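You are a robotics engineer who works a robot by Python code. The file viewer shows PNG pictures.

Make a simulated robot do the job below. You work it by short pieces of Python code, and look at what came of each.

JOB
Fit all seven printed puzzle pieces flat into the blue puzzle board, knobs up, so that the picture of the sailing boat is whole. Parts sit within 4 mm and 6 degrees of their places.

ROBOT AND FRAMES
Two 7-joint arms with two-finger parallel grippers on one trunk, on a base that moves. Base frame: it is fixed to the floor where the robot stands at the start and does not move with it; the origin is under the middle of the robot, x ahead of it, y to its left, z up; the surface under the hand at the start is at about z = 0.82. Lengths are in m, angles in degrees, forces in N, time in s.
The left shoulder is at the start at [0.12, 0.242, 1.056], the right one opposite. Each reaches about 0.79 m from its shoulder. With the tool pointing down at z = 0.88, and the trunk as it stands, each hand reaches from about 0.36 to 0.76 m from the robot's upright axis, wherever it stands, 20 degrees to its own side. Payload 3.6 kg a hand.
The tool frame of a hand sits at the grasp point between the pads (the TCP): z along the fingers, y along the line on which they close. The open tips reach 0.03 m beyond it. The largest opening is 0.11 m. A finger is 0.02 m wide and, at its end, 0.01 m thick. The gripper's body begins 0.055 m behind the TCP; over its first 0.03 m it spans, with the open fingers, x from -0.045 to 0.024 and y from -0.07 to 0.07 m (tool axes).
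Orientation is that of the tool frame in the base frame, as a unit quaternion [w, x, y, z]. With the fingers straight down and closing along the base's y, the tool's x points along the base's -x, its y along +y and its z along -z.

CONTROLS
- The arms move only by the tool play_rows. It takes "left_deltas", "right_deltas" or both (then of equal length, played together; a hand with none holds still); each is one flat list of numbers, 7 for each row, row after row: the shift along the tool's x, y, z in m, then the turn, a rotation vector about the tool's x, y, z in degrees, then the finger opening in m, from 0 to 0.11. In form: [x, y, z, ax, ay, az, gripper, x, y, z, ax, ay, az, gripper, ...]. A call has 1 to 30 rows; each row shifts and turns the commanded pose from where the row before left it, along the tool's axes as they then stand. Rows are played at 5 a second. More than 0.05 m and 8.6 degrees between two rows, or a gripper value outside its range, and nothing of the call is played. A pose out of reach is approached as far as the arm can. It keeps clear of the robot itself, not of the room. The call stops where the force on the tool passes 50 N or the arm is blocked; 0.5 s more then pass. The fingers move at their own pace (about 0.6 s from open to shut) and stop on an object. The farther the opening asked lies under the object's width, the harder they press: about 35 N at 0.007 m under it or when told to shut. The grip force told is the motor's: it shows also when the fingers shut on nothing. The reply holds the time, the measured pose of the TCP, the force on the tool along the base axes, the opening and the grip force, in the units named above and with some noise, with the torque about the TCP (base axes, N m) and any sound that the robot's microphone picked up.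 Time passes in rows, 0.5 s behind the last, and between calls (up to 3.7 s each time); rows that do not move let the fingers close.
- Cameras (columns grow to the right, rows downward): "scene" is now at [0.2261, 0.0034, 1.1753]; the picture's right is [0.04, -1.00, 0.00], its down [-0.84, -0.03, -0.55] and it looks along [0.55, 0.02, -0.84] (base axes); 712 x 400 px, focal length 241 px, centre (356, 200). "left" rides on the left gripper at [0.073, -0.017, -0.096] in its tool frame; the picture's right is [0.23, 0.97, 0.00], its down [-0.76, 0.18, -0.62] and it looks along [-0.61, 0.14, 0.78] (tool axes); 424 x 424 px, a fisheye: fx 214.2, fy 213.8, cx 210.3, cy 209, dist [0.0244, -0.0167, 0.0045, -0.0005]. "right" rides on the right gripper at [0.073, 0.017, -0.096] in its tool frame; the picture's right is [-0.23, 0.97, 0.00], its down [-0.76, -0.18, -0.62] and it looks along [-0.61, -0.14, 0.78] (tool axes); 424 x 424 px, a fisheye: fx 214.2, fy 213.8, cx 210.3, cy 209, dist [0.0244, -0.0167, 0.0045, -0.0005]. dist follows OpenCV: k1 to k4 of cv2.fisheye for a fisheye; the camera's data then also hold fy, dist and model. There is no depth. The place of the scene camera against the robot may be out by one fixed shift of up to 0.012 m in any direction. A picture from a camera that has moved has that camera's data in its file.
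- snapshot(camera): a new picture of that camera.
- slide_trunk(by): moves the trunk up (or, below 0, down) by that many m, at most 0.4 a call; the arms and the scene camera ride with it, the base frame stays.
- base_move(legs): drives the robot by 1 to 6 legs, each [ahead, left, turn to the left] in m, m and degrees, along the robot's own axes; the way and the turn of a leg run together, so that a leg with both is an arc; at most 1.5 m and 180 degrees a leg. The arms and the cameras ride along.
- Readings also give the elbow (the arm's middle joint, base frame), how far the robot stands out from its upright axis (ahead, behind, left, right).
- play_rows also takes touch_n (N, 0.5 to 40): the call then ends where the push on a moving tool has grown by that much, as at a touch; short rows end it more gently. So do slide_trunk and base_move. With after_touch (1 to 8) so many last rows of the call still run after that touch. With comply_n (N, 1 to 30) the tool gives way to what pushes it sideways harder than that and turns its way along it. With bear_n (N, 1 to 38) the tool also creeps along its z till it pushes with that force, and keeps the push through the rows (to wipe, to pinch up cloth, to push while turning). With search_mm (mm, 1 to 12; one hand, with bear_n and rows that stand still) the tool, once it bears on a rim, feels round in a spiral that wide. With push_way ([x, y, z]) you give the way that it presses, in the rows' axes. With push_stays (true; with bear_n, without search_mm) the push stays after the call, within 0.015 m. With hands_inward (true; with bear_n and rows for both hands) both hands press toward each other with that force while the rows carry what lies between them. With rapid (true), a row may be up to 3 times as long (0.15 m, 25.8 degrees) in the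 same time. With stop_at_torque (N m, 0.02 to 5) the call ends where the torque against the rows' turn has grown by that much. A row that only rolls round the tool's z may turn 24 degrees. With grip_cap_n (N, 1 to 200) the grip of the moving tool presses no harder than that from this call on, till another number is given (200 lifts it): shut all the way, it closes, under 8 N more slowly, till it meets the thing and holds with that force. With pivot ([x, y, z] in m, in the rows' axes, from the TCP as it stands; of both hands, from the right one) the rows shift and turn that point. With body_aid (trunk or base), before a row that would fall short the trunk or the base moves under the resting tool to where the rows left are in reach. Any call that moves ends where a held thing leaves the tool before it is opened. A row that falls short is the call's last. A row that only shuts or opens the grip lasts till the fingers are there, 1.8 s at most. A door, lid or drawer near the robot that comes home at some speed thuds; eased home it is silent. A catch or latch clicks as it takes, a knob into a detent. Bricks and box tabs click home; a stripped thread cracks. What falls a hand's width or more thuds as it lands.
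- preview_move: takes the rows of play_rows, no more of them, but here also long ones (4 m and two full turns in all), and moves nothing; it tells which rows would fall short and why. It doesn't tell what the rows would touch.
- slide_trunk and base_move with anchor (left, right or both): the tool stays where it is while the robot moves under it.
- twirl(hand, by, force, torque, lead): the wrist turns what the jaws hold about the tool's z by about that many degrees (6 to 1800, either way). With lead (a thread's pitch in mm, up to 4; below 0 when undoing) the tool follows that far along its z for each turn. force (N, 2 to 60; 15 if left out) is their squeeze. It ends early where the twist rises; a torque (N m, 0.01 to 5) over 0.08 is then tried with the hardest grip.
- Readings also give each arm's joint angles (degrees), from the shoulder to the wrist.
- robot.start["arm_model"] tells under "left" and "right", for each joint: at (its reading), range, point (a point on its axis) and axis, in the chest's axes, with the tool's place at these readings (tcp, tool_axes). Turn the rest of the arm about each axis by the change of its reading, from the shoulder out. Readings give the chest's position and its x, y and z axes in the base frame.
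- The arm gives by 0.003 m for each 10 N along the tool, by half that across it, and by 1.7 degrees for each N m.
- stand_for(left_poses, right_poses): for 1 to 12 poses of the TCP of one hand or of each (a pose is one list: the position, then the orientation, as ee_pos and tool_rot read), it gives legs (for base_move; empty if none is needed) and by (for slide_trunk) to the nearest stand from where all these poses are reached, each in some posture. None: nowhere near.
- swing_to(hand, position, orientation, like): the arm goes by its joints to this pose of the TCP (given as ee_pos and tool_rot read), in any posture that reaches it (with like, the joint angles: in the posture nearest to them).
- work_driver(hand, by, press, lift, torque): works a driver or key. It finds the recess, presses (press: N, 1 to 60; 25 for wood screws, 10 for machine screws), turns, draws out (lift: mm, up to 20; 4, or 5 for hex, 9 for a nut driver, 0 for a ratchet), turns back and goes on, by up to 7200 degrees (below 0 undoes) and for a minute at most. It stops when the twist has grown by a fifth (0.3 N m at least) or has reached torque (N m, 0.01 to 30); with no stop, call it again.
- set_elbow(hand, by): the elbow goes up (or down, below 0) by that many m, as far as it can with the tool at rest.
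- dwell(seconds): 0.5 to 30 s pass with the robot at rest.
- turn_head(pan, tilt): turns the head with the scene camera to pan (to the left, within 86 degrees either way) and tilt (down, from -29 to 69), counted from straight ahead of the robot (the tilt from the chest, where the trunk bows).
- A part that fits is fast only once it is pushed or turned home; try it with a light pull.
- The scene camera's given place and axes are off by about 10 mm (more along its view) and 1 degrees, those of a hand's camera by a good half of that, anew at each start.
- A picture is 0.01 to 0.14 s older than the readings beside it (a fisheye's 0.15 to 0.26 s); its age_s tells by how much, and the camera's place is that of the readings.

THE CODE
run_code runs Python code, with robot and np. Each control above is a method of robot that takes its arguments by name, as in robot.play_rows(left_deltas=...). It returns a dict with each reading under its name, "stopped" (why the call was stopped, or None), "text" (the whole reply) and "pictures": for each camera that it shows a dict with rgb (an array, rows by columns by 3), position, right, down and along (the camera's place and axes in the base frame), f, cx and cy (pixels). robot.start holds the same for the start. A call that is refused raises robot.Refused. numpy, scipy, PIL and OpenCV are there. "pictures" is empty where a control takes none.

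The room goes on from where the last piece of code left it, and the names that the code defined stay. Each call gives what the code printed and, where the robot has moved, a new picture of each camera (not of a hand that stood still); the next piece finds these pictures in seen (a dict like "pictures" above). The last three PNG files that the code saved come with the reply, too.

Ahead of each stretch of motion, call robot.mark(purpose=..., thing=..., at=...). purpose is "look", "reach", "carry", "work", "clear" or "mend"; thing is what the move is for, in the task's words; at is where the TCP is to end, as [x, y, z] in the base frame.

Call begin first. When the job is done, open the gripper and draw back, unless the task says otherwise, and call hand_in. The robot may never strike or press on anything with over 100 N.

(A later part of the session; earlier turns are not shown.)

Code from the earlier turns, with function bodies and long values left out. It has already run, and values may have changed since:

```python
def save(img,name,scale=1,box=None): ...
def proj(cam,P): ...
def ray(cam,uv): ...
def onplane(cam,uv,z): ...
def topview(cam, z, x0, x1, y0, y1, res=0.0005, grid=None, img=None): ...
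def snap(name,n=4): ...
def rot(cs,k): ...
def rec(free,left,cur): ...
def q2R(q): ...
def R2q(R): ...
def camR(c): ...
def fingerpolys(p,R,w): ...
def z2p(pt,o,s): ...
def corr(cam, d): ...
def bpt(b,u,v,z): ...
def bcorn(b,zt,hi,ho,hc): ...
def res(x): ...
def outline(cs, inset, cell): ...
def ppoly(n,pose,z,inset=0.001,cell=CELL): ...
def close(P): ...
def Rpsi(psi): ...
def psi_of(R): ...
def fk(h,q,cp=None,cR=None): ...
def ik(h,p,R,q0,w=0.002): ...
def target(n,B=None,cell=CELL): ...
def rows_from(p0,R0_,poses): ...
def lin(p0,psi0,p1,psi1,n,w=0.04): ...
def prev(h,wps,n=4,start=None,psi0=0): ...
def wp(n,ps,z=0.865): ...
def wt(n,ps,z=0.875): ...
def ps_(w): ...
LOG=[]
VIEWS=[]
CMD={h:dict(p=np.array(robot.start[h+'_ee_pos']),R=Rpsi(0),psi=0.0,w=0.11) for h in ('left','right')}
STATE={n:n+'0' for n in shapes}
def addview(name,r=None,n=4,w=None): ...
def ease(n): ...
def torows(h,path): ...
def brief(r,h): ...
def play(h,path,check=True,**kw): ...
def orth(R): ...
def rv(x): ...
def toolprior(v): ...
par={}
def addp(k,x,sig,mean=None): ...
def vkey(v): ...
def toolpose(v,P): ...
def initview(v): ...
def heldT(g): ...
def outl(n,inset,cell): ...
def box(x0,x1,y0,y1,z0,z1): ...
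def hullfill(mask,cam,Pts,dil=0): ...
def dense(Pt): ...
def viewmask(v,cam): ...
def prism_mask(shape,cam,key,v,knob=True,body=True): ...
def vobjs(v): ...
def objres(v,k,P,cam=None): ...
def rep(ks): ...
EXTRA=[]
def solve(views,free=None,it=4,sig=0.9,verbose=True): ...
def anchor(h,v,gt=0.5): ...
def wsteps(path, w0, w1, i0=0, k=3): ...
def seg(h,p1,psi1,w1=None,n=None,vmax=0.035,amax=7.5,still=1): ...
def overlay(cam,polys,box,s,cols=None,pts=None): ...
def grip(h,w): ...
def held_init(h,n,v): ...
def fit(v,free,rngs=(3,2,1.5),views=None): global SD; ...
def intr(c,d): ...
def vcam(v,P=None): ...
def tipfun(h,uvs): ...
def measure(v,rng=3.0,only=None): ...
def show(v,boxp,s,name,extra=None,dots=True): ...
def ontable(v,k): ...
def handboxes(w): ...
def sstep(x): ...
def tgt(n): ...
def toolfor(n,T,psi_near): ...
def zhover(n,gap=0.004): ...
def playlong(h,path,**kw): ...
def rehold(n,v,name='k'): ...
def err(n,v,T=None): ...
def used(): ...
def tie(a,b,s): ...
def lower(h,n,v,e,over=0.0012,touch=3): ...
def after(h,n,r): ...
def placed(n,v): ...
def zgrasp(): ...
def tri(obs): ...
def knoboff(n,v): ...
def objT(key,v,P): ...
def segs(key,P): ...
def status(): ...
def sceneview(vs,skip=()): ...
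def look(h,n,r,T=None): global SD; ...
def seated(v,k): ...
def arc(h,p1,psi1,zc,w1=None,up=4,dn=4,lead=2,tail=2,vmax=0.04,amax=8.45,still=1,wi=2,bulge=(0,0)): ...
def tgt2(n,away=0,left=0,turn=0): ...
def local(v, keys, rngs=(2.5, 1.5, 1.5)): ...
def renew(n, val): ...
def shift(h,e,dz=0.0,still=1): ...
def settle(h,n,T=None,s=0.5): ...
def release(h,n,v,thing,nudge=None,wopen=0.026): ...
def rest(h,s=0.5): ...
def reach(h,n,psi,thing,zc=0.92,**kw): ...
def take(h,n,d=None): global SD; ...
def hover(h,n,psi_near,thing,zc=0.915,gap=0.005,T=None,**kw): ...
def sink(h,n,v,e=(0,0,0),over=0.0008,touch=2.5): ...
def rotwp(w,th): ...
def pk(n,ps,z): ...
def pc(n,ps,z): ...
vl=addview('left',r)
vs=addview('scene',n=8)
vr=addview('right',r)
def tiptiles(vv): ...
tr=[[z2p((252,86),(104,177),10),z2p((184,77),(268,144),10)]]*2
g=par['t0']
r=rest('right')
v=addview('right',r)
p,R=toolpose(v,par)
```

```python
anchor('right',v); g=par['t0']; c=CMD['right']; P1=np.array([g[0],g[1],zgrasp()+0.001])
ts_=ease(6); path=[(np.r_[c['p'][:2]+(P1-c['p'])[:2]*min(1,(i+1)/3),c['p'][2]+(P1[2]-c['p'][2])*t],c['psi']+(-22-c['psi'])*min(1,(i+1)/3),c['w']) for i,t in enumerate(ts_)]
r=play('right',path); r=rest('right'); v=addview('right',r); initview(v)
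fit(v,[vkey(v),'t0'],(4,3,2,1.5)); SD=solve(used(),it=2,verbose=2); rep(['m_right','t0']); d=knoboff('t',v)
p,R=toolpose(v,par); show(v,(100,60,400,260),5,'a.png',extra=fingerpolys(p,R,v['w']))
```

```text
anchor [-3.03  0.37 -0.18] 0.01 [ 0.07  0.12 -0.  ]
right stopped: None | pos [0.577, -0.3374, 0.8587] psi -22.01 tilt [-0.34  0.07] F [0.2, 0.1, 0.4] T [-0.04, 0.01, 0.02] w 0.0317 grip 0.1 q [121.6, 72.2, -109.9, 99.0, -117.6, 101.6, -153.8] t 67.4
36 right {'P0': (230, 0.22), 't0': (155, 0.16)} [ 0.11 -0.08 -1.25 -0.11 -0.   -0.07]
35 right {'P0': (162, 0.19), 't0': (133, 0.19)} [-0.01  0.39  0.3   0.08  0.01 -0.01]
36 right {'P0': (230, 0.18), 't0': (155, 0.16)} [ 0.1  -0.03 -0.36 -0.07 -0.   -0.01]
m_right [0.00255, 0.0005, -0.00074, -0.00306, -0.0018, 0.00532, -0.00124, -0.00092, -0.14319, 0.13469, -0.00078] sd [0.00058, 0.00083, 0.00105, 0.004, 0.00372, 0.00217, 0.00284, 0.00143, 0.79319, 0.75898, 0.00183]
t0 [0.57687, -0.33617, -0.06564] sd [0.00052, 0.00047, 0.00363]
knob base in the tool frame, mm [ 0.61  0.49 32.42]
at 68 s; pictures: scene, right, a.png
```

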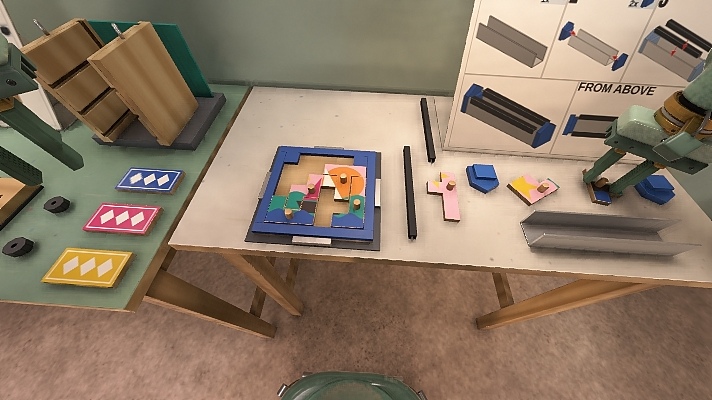

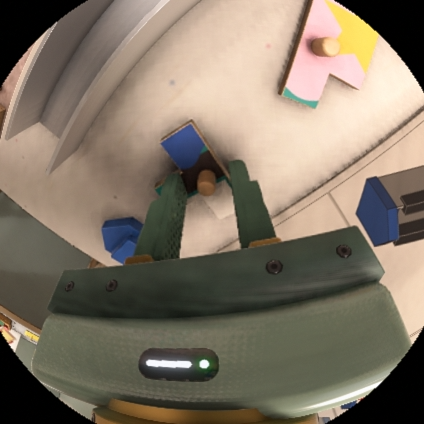

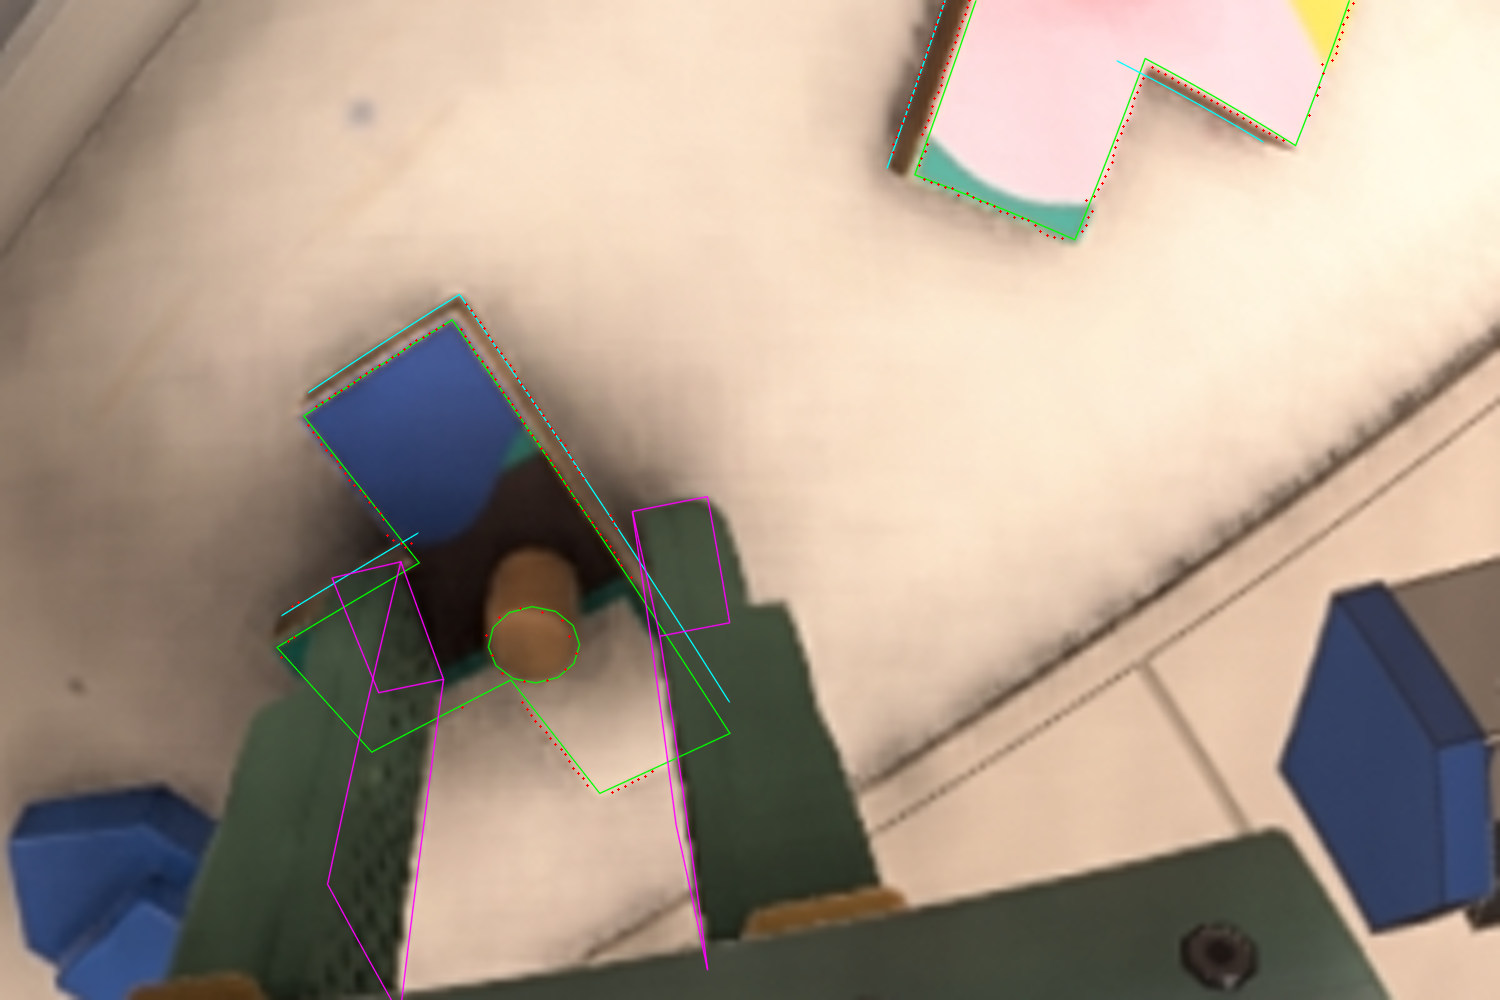

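```python
v=take('right','t'); show(v,(130,100,290,240),7,'b.png'); anchor('right',v)
assert 0.008<LOG[-1][2]['right_width']<0.013
Tt=tgt2('t',0.05,0.25,-0.15)
v,e=hover('right','t',-10,'small T-shaped puzzle piece',zc=0.93,gap=0.0065,T=Tt,up=5,dn=5,tail=3,lead=3)
show(v,(60,0,400,250),4.5,'a.png')
```

```text
right stopped: None | pos [0.577, -0.3368, 0.861] psi -22.01 tilt [-0.34  0.07] F [0.1, 0.3, 0.3] T [0.01, 0.05, 0.04] w 0.0105 grip 35.1 q [121.8, 72.4, -109.9, 99.2, -117.6, 101.7, -153.8] t 68.6
37 right {'P0': (231, 0.15), 'th': (137, 0.17)} [ 0.03  0.09 -0.56 -0.04 -0.01 -0.03]
36 right {'P0': (230, 0.17), 't0': (155, 0.15)} [ 0.11  0.01 -0.18 -0.06 -0.01 -0.01]
37 right {'P0': (231, 0.13), 'th': (137, 0.16)} [ 0.03  0.13 -0.38 -0.03 -0.01 -0.02]
m_right [0.00243, 0.00026, -0.00029, -0.00388, -0.00217, 0.0057, -0.00217, -0.0012, -0.18009, 0.22823, -0.00057] sd [0.00048, 0.00076, 0.00095, 0.00389, 0.00358, 0.00207, 0.00266, 0.0014, 0.78094, 0.74835, 0.00173]
th [0.00063, 0.00022, 0.03269, 0.31156, -0.00041, -0.00287] sd [0.00057, 0.00028, 0.00087, 0.0065, 0.00303, 0.00325]
Pg [0.82793, 0.00857, 0.02599, 0.00139, 0.00062, 0.00567, 0.01527] sd [0.0008, 7e-05, 3e-05, 2e-05, 2e-05, 5e-05, 0.0001]
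B [0.45489, 0.15425, 0.14505] sd [0.00011, 0.00011, 0.00083]
Bg [0.83558, 0.07897, 0.09398, 0.05302, 0.00739, 0.00173] sd [0.00079, 6e-05, 7e-05, 5e-05, 7e-05, 7e-05]
anchor [0.08 0.2  0.18] 0.0 [0.02 0.18 0.  ]
aim [0.4188 0.1357] -9.69016772115529 0.8833355593694882
right stopped: None | pos [0.4205, 0.1351, 0.883] psi -9.87 tilt [-0.12 -0.1 ] F [-0.6, -0.3, -1.2] T [0.0, 0.02, 0.01] w 0.0105 grip 34.7 q [115.4, 2.6, -96.3, 97.9, -112.4, 100.0, -96.6] t 73.0
38 right {'B': (730, 0.29), 'U11': (223, 0.17), 'L1': (75, 0.3), 'W1': (166, 0.21), 'T12': (26, 0.14), 'Y0': (69, 0.12), 'tk': (129, 0.15)} [ 0.1  -0.12  0.2   0.18 -0.02  0.  ]
th [0.00063, 0.00022, 0.03269, 0.31156, -0.00041, -0.00287] sd 
tk [0.00067, 0.00028, 0.03258, 0.3144, 0.00053, -0.00982] sd [0.00017, 0.00012, 0.00036, 0.00535, 0.0051, 0.01348]
piece t off by mm,mm,deg [ 1.43 -0.54  0.03] bottom above rim mm 5.9 tilt [-0.48  0.02]
38 right {'B': (730, 0.29), 'U11': (223, 0.17), 'L1': (75, 0.28), 'W1': (166, 0.2), 'T12': (26, 0.12), 'Y0': (69, 0.12), 'tk': (129, 0.14)} [ 0.05  0.    0.25  0.09 -0.02  0.01]
m_right [0.00214, 0.00037, -0.00027, -0.00521, -0.0012, 0.00703, -0.00137, -0.00218, -0.27646, 0.62653, -0.0009] sd [0.00034, 0.00064, 0.00081, 0.00339, 0.00319, 0.00155, 0.00221, 0.00117, 0.72788, 0.64962, 0.00156]
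tk [0.00068, 0.00026, 0.03251, 0.31376, 0.00037, -0.0064] sd [0.00042, 0.00022, 0.00085, 0.00574, 0.00554, 0.01041]
B [0.45489, 0.15425, 0.14506] sd [0.00011, 0.00011, 0.00075]
  placed U away 0.37 left 0.35 mm, turn -0.12 deg
  placed L away 0.35 left -0.39 mm, turn -0.43 deg
  placed W away -0.17 left -0.17 mm, turn -0.12 deg
  placed T away 0.31 left 0.45 mm, turn -0.37 deg
piece t off by mm,mm,deg [ 1.37 -0.49  0.  ] bottom above rim mm 6.0 tilt [-0.28  0.07]
at 74 s; pictures: scene, right, b.png, a.png
```

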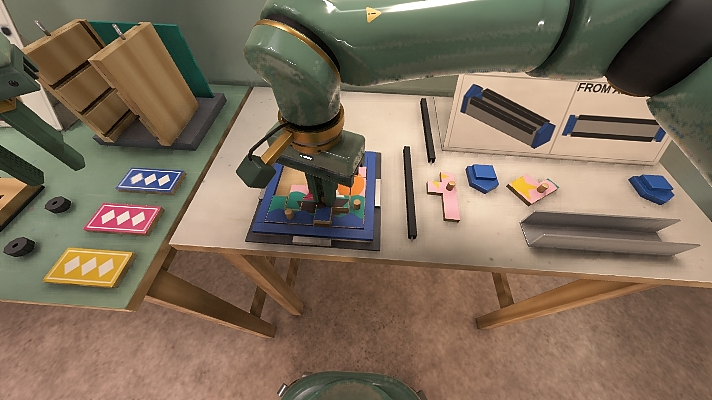

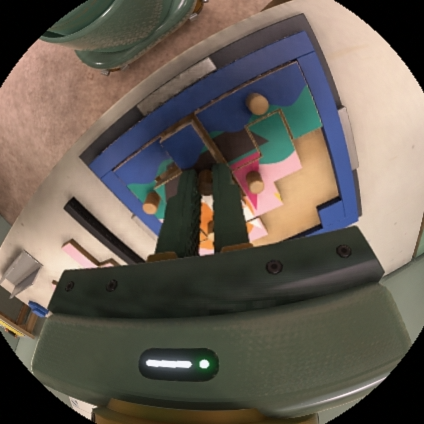

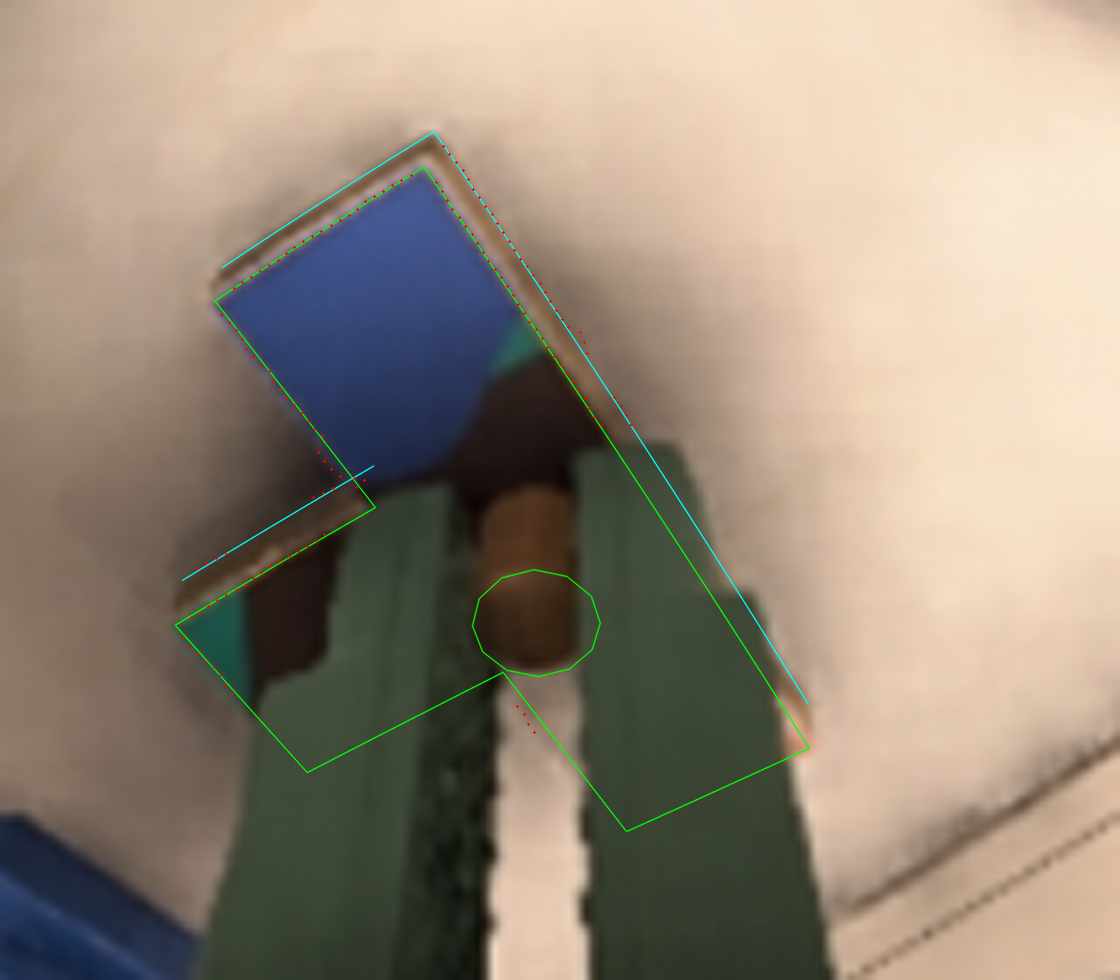

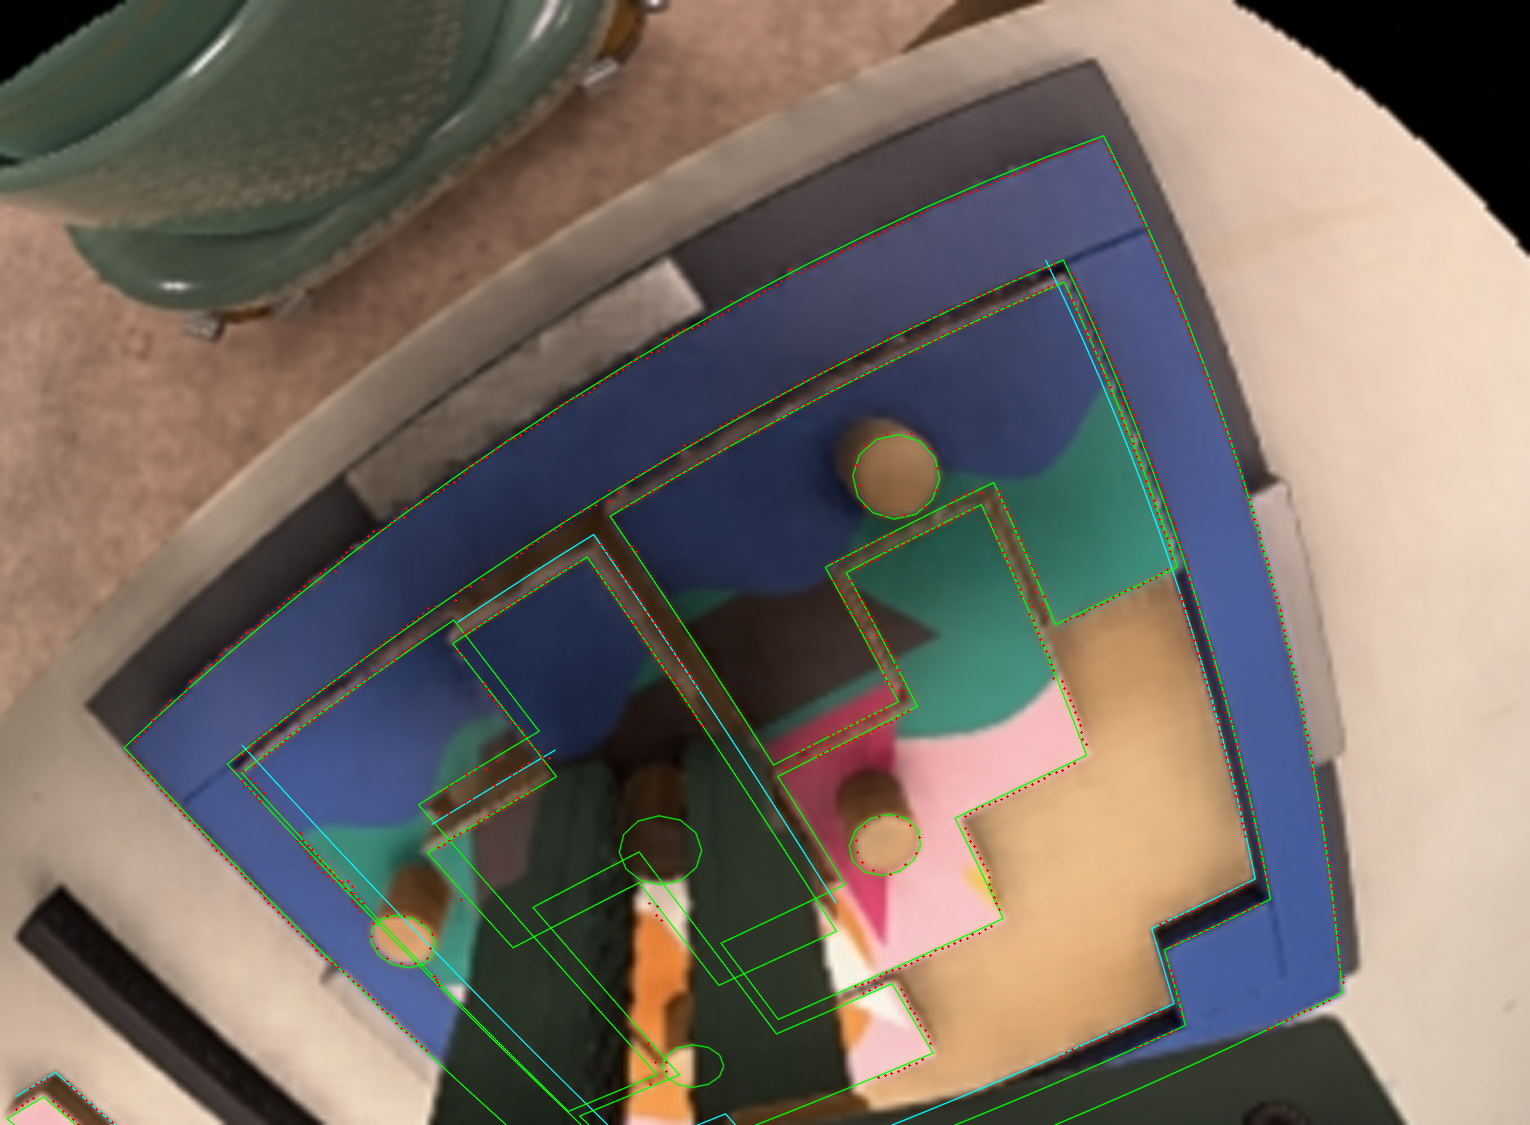

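```python
from scipy.optimize import minimize
def poly2(n,pose,inset=0.00055): return ppoly(n,pose,0,inset,par['Pg'][2])[:,:2]
def sdist(pts,poly):
    a=poly;b=np.roll(poly,-1,0); d=b-a; t=np.clip(((pts[:,None]-a)*d).sum(2)/(d*d).sum(1),0,1)
    dist=np.linalg.norm(pts[:,None]-a-t[...,None]*d,axis=2).min(1)
    y=pts[:,None,1];x=pts[:,None,0]; cr=((a[:,1]>y)!=(b[:,1]>y))&(x<a[:,0]+(y-a[:,1])*d[:,0]/np.where(d[:,1]==0,1e-12,d[:,1]))
    return np.where(cr.sum(1)%2==1,-dist,dist)
def clear(n,pose):
    P=poly2(n,pose); _,hi,ho,hc=par['Bg'][:4]; hi-=0.0002;hc-=0.0002
    V=np.array([(-hi,-hi),(hi,-hi),(hi,hc),(hc,hc),(hc,hi),(-hc,hi),(-hc,hc),(-hi,hc)]); Wl=bpt(par['B'],V[:,0],V[:,1],0)[:,:2]
    out={'wall':np.r_[-sdist(P,Wl),sdist(Wl,P)]}
    for m,k in STATE.items():
        if m!=n and k[1]=='1': Q=poly2(m,par[k]); out[m]=np.r_[sdist(P,Q),sdist(Q,P)]
    return out
def best(n,pull=0.0):
    def f(x):
        c=np.concatenate(list(clear(n,tgt2(n,*x)).values()))*1000
        return np.log(np.exp(-c/0.12).sum())*0.12+pull*(x[0]**2+x[1]**2+x[2]**2)
    x=minimize(f,np.zeros(3),method='Nelder-Mead',options=dict(initial_simplex=np.vstack([np.zeros(3),np.eye(3)*0.3]))).x
    print('best',n,np.round(x,2),{k:round(c.min()*1000,2) for k,c in clear(n,tgt2(n,*x)).items()}); return tgt2(n,*x)
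def nowclear(n,v):
    t,R=objT(v['state'][n],v,par); b=t-R[:,2]*par['Pg'][1]; print('clearance now',{k:round(c.min()*1000,2) for k,c in clear(n,np.r_[b[:2],np.arctan2(R[1,1],R[0,1])]).items()})
def near(h,n,v,T,gap=0.0012):
    e=err(n,v,T); t,R=objT(v['state'][n],v,par); dz=par['Bg'][0]+par['Bg'][5]+gap-(t[2]-par['Pg'][1])
    c=CMD[h]; p=c['p']-np.r_[e[:2]/1000,0]; a=c['psi']-e[2]
    play(h,[(p+[0,0,dz*0.6],a,c['w']),(p+[0,0,dz],a,c['w'])],check=False); v,e=settle(h,n,T); nowclear(n,v); return v,e
Tt=best('t'); v,e=near('right','t',v,Tt)
show(v,(90,40,340,260),6,'a.png')
```

```text
best t [ 0.2   0.25 -0.03] {'wall': np.float64(1.53), 'U': np.float64(1.12), 'L': np.float64(0.65), 'W': np.float64(0.66), 'T': np.float64(0.65)}
piece t off by mm,mm,deg [ 1.23 -0.5  -0.12] bottom above rim mm 6.0 tilt [-0.28  0.07]
right stopped: None | pos [0.418, 0.1366, 0.8794] psi -9.87 tilt [-0.12 -0.1 ] F [-0.2, 0.1, -0.4] T [0.01, 0.02, -0.02] w 0.0105 grip 34.6 q [115.0, 2.4, -96.5, 98.1, -112.7, 99.7, -96.1] t 74.1
right stopped: None | pos [0.418, 0.1366, 0.8796] psi -9.87 tilt [-0.11  0.01] F [-0.1, -0.6, -0.3] T [-0.02, -0.05, -0.01] w 0.0105 grip 35.1 q [115.0, 2.4, -96.4, 98.1, -112.7, 99.7, -96.1] t 74.6
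39 right {'B': (687, 0.27), 'U11': (223, 0.16), 'L1': (63, 0.31), 'W1': (164, 0.16), 'T12': (17, 0.09), 'Y0': (57, 0.15), 'tk': (143, 0.13)} [ 0.15 -0.18  0.45  0.06  0.   -0.01]
piece t off by mm,mm,deg [-0.6   0.27 -0.08] bottom above rim mm 2.7 tilt [-0.25  0.08]
clearance now {'wall': np.float64(1.0), 'U': np.float64(0.8), 'L': np.float64(0.11), 'W': np.float64(0.39), 'T': np.float64(0.96)}
at 75 s; pictures: scene, right, a.png
```

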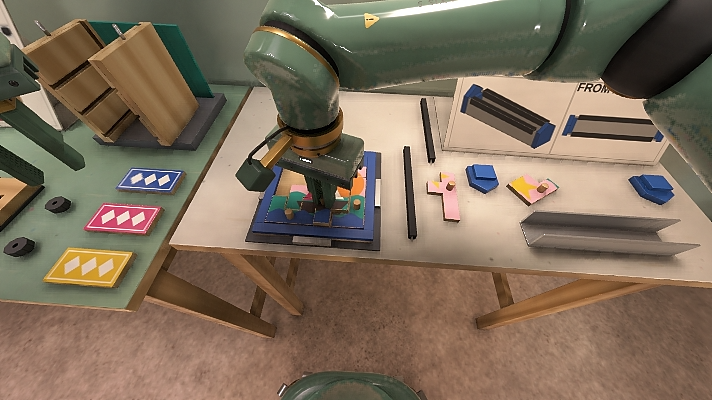

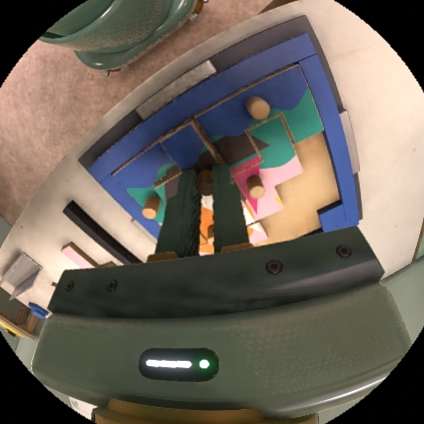

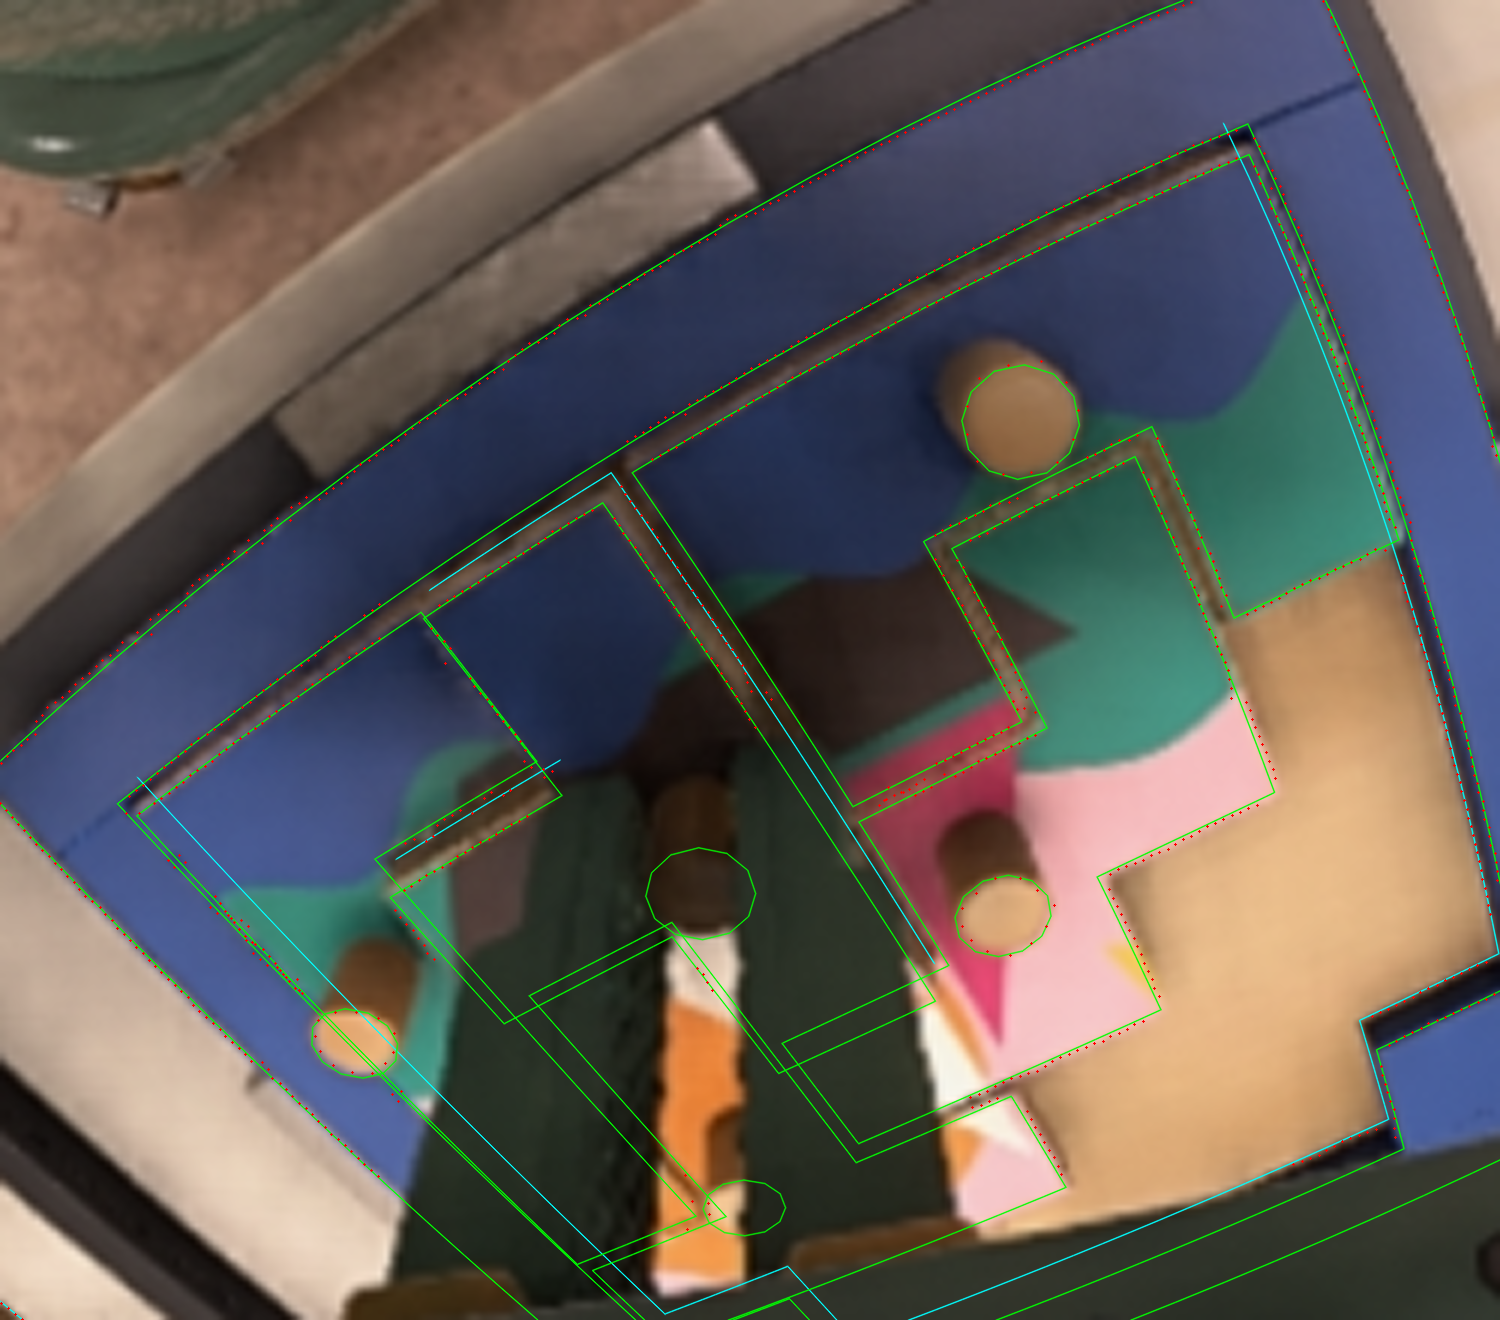

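```python
def sink(h,n,v,e=(0,0,0),over=0.0008,touch=2.5):
    t,R=objT(v['state'][n],v,par); drop=t[2]-(par['Bg'][0]+par['Bg'][5])+over
    top=drop-over-par['Pg'][1]
    c=CMD[h]; e=np.array(e,float); p=c['p']-np.r_[e[:2]/1000,0]; a=c['psi']-e[2]
    zs=[min(0.001,max(0,top*0.3))]
    while zs[-1]<drop-1e-6: zs.append(min(drop,zs[-1]+(0.0008 if zs[-1]<top+0.0015 else 0.002)))
    return play(h,[(p-[0,0,z],a,c['w']) for z in zs],touch_n=touch,check=False)
r=sink('right','t',v,e*0.65,touch=2); v,e=settle('right','t',Tt); nowclear('t',v); o=local(v,[STATE[n] for n in 'UWL'],(2,1.5))
show(v,(90,40,340,260),6,'a.png')
```

```text
right stopped: stopped in row 4 (right hand): the force on the tool changed by as much as was asked; the commanded pose now lies on the row's line, as far along as the tool got | pos [0.4182, 0.1353, 0.8788] psi -9.87 tilt [-0.11  0.01] F [-0.1, -0.4, 1.0] T [0.0, 0.0, -0.02] w 0.0105 grip 34.9 q [115.0, 2.5, -96.5, 98.1, -112.7, 99.6, -96.2] t 76.0
right stopped: None | pos [0.4186, 0.1368, 0.8774] psi -9.40 tilt [-0.24 -0.1 ] F [0.4, 0.6, 0.9] T [0.01, -0.02, 0.0] w 0.0105 grip 35.5 q [114.9, 2.4, -96.7, 98.1, -112.7, 99.5, -96.6] t 76.5
40 right {'B': (696, 0.27), 'U11': (227, 0.19), 'L1': (66, 0.35), 'W1': (168, 0.23), 'T12': (18, 0.11), 'Y0': (57, 0.14), 'tk': (137, 0.11)} [ 0.38 -0.69  1.39  0.09 -0.04 -0.25]
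piece t off by mm,mm,deg [0.51 0.03 0.06] bottom above rim mm 1.4 tilt [-0.24  0.09]
clearance now {'wall': np.float64(2.07), 'U': np.float64(1.17), 'L': np.float64(1.2), 'W': np.float64(0.11), 'T': np.float64(0.57)}
40 right {'B': (696, 0.28), 'U11': (227, 0.17), 'L1': (65, 0.2), 'W1': (168, 0.23), 'T12': (17, 0.16), 'Y0': (57, 0.15), 'tk': (137, 0.11)} [ 0.35 -0.66  1.35  0.08 -0.06 -0.24]
  placed U away 0.31 left 0.31 mm, turn -0.02 deg
  placed L away 0.44 left 0.15 mm, turn 0.02 deg
  placed W away -0.18 left -0.09 mm, turn -0.09 deg
  placed T away 0.31 left 0.45 mm, turn -0.37 deg
at 76 s; pictures: scene, a.png
```

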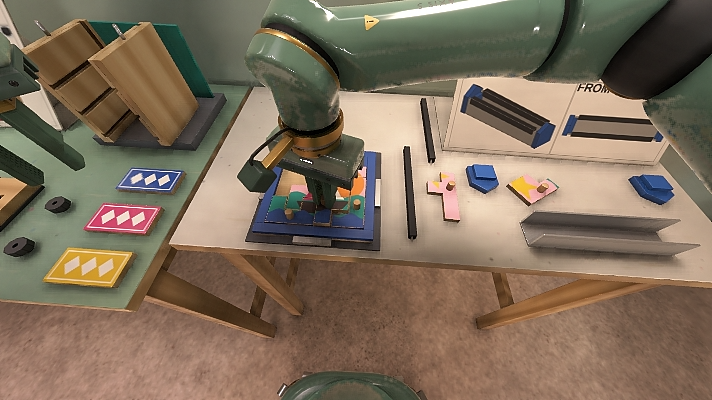

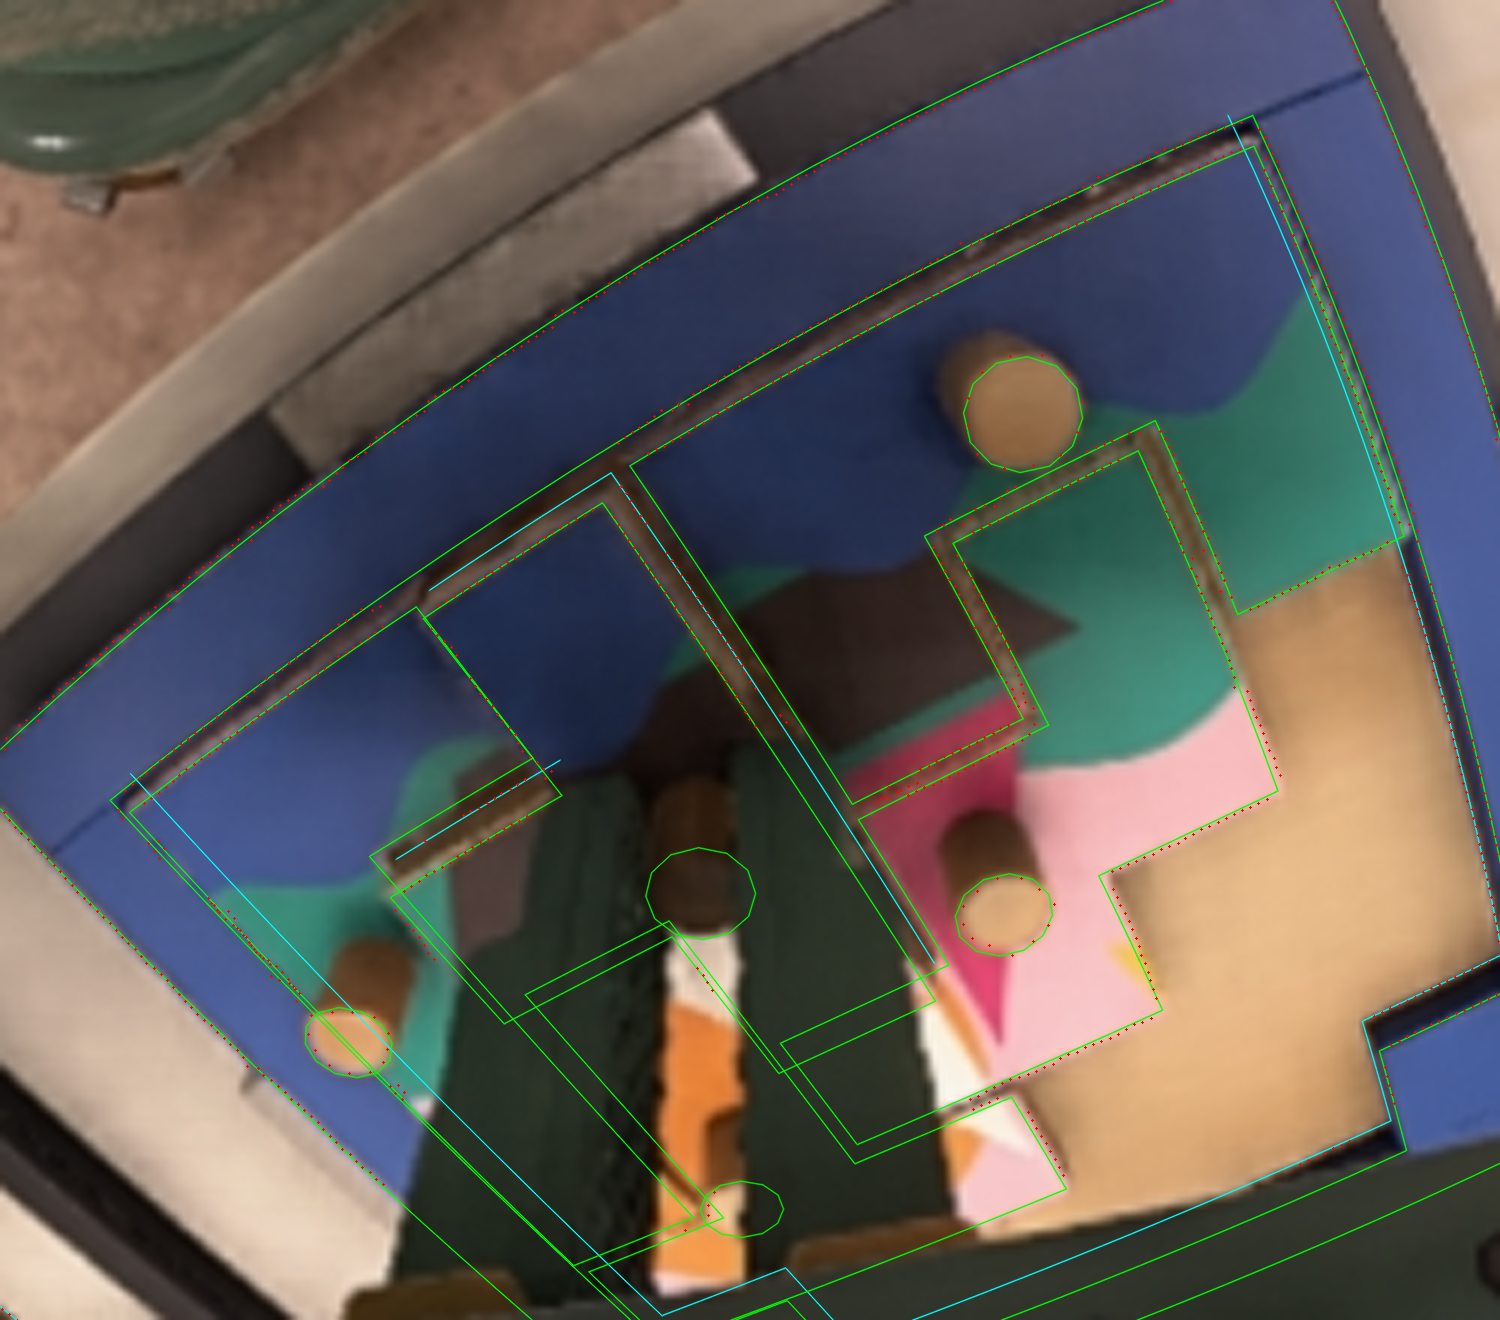

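```python
robot.mark(purpose='mend',thing='small T-shaped puzzle piece',at=[float(Tt[0]),float(Tt[1]),0.869])
anchor('right',v,0.0)
r=shift('right',np.array([0.45,0.0,0.0]),0.0,still=0); v,e=settle('right','t',Tt); nowclear('t',v); o=local(v,[STATE[n] for n in 'UWL'],(1.5,))
```

```text
anchor [ 1.55 -0.3   8.19] -0.17 [-0.    0.06  0.  ]
right stopped: None | pos [0.4182, 0.1352, 0.8775] psi -9.40 tilt [-0.23  0.02] F [0.5, -0.1, 0.4] T [0.01, 0.02, 0.01] w 0.0105 grip 34.8 q [115.0, 2.6, -96.6, 98.3, -112.7, 99.5, -96.5] t 77.6
right stopped: None | pos [0.4183, 0.1352, 0.8775] psi -9.40 tilt [-0.24 -0.1 ] F [-0.2, 0.0, -0.8] T [0.0, 0.01, -0.02] w 0.0105 grip 36.0 q [115.0, 2.6, -96.6, 98.3, -112.6, 99.5, -96.5] t 78.1
41 right {'B': (678, 0.28), 'U11': (224, 0.15), 'L1': (69, 0.36), 'W1': (166, 0.22), 'T12': (17, 0.09), 'Y0': (58, 0.19), 'tk': (134, 0.13)} [-0.27 -0.11  0.83  0.04 -0.03  0.16]
piece t off by mm,mm,deg [-0.46 -0.56  0.38] bottom above rim mm 1.4 tilt [-0.16  0.1 ]
clearance now {'wall': np.float64(0.95), 'U': np.float64(1.54), 'L': np.float64(0.22), 'W': np.float64(0.93), 'T': np.float64(0.23)}
41 right {'B': (678, 0.27), 'U11': (224, 0.16), 'L1': (69, 0.2), 'W1': (166, 0.2), 'T12': (17, 0.08), 'Y0': (58, 0.2), 'tk': (132, 0.13)} [-0.29 -0.05  0.79  0.03 -0.04  0.14]
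  placed U away 0.38 left 0.36 mm, turn -0.13 deg
  placed L away 0.30 left 0.18 mm, turn -0.19 deg
  placed W away -0.16 left -0.08 mm, turn -0.15 deg
  placed T away 0.31 left 0.45 mm, turn -0.37 deg
at 78 s; pictures: scene
```

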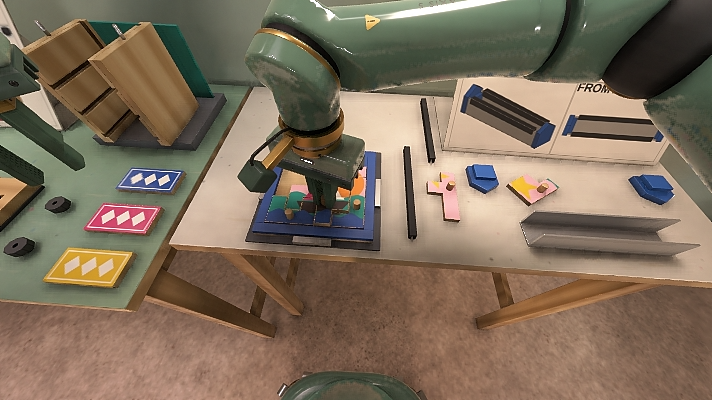

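```python
for i in (38,39): local(VIEWS[i],[STATE[n] for n in 'UWL'],(1.5,))
r=shift('right',e*np.array([0.6,0.65,0.6]),0.0,still=0); v,e=settle('right','t',Tt); nowclear('t',v); o=local(v,[STATE[n] for n in 'UWL'],(1.5,))
```

```text
38 right {'B': (736, 0.28), 'U11': (225, 0.18), 'L1': (71, 0.21), 'W1': (165, 0.18), 'T12': (26, 0.15), 'Y0': (69, 0.14), 'tk': (129, 0.15)} [ 0.    0.08  0.18  0.07 -0.05 -0.01]
  placed U away 0.33 left 0.38 mm, turn -0.11 deg
  placed L away 0.33 left 0.28 mm, turn -0.23 deg
  placed W away -0.26 left -0.11 mm, turn -0.20 deg
  placed T away 0.31 left 0.45 mm, turn -0.37 deg
39 right {'B': (686, 0.26), 'U11': (224, 0.14), 'L1': (63, 0.2), 'W1': (164, 0.17), 'T12': (17, 0.13), 'Y0': (57, 0.15), 'tk': (143, 0.15)} [ 0.12 -0.14  0.42  0.05 -0.01 -0.01]
  placed U away 0.34 left 0.35 mm, turn -0.05 deg
  placed L away 0.33 left 0.12 mm, turn -0.12 deg
  placed W away -0.20 left -0.13 mm, turn -0.11 deg
  placed T away 0.31 left 0.45 mm, turn -0.37 deg
right stopped: None | pos [0.4178, 0.1352, 0.8779] psi -9.98 tilt [-0.24 -0.09] F [0.2, -0.1, 0.4] T [-0.01, 0.0, 0.03] w 0.0105 grip 35.3 q [115.0, 2.5, -96.5, 98.3, -112.6, 99.6, -96.0] t 78.8
right stopped: None | pos [0.4184, 0.1354, 0.8772] psi -9.98 tilt [-0.24 -0.09] F [-0.8, -0.1, 0.5] T [0.01, -0.02, 0.02] w 0.0105 grip 35.1 q [114.9, 2.5, -96.6, 98.2, -112.7, 99.5, -96.1] t 79.3
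42 right {'B': (698, 0.26), 'U11': (227, 0.2), 'L1': (66, 0.24), 'W1': (168, 0.23), 'T12': (17, 0.08), 'Y0': (55, 0.16), 'tk': (143, 0.13)} [ 0.43 -0.66  0.73  0.03  0.    0.1 ]
piece t off by mm,mm,deg [-0.33 -0.31 -0.13] bottom above rim mm 1.2 tilt [-0.15  0.13]
clearance now {'wall': np.float64(1.15), 'U': np.float64(1.4), 'L': np.float64(0.27), 'W': np.float64(1.02), 'T': np.float64(0.33)}
42 right {'B': (698, 0.26), 'U11': (225, 0.17), 'L1': (65, 0.17), 'W1': (168, 0.18), 'T12': (17, 0.09), 'Y0': (55, 0.16), 'tk': (140, 0.15)} [ 0.39 -0.6   0.7   0.01 -0.03  0.09]
  placed U away 0.32 left 0.39 mm, turn -0.10 deg
  placed L away 0.28 left 0.16 mm, turn -0.25 deg
  placed W away -0.06 left -0.05 mm, turn 0.06 deg
  placed T away 0.31 left 0.45 mm, turn -0.37 deg
at 79 s; pictures: scene
```

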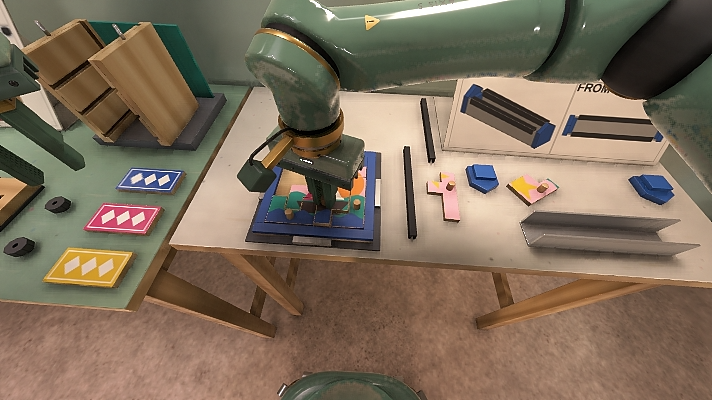

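```python
robot.mark(purpose='carry',thing='small T-shaped puzzle piece',at=[float(Tt[0]),float(Tt[1]),0.869])
r=sink('right','t',v,(-0.1,-0.15,0),touch=3); v,e=settle('right','t',Tt); nowclear('t',v); o=local(v,[STATE[n] for n in 'UWL'],(2,1.5))
show(v,(90,40,340,260),6,'a.png')
```

```text
right stopped: stopped in row 7 (right hand): the force on the tool changed by as much as was asked; the commanded pose now lies on the row's line, as far along as the tool got | pos [0.4198, 0.1351, 0.8695] psi -9.98 tilt [-0.24 -0.09] F [-0.9, 0.0, 0.6] T [0.02, 0.02, 0.03] w 0.0105 grip 35.0 q [114.1, 2.4, -97.2, 98.1, -113.2, 98.8, -95.7] t 81.5
right stopped: None | pos [0.4198, 0.1351, 0.8695] psi -9.98 tilt [-0.24 -0.09] F [-0.1, 1.1, 1.6] T [0.01, -0.01, -0.03] w 0.0105 grip 35.0 q [114.1, 2.4, -97.2, 98.1, -113.2, 98.8, -95.7] t 82.0
43 right {'B': (702, 0.26), 'U11': (231, 0.16), 'L1': (67, 0.37), 'W1': (170, 0.19), 'T12': (11, 0.12), 'Y0': (44, 0.21), 'tk': (138, 0.17)} [-0.3   0.31  0.91  0.04  0.14  0.15]
piece t off by mm,mm,deg [-0.06 -0.07  0.02] bottom above rim mm -6.6 tilt [0.13 0.05]
clearance now {'wall': np.float64(1.45), 'U': np.float64(1.18), 'L': np.float64(0.57), 'W': np.float64(0.73), 'T': np.float64(0.59)}
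43 right {'B': (701, 0.25), 'U11': (233, 0.13), 'L1': (68, 0.13), 'W1': (169, 0.16), 'T12': (11, 0.15), 'Y0': (44, 0.19), 'tk': (138, 0.18)} [-0.38  0.3   0.92  0.05  0.11  0.11]
  placed U away 0.36 left 0.31 mm, turn -0.07 deg
  placed L away 0.15 left -0.07 mm, turn 0.08 deg
  placed W away -0.08 left -0.14 mm, turn -0.08 deg
  placed T away 0.31 left 0.45 mm, turn -0.37 deg
at 82 s; pictures: scene, right, a.png
```

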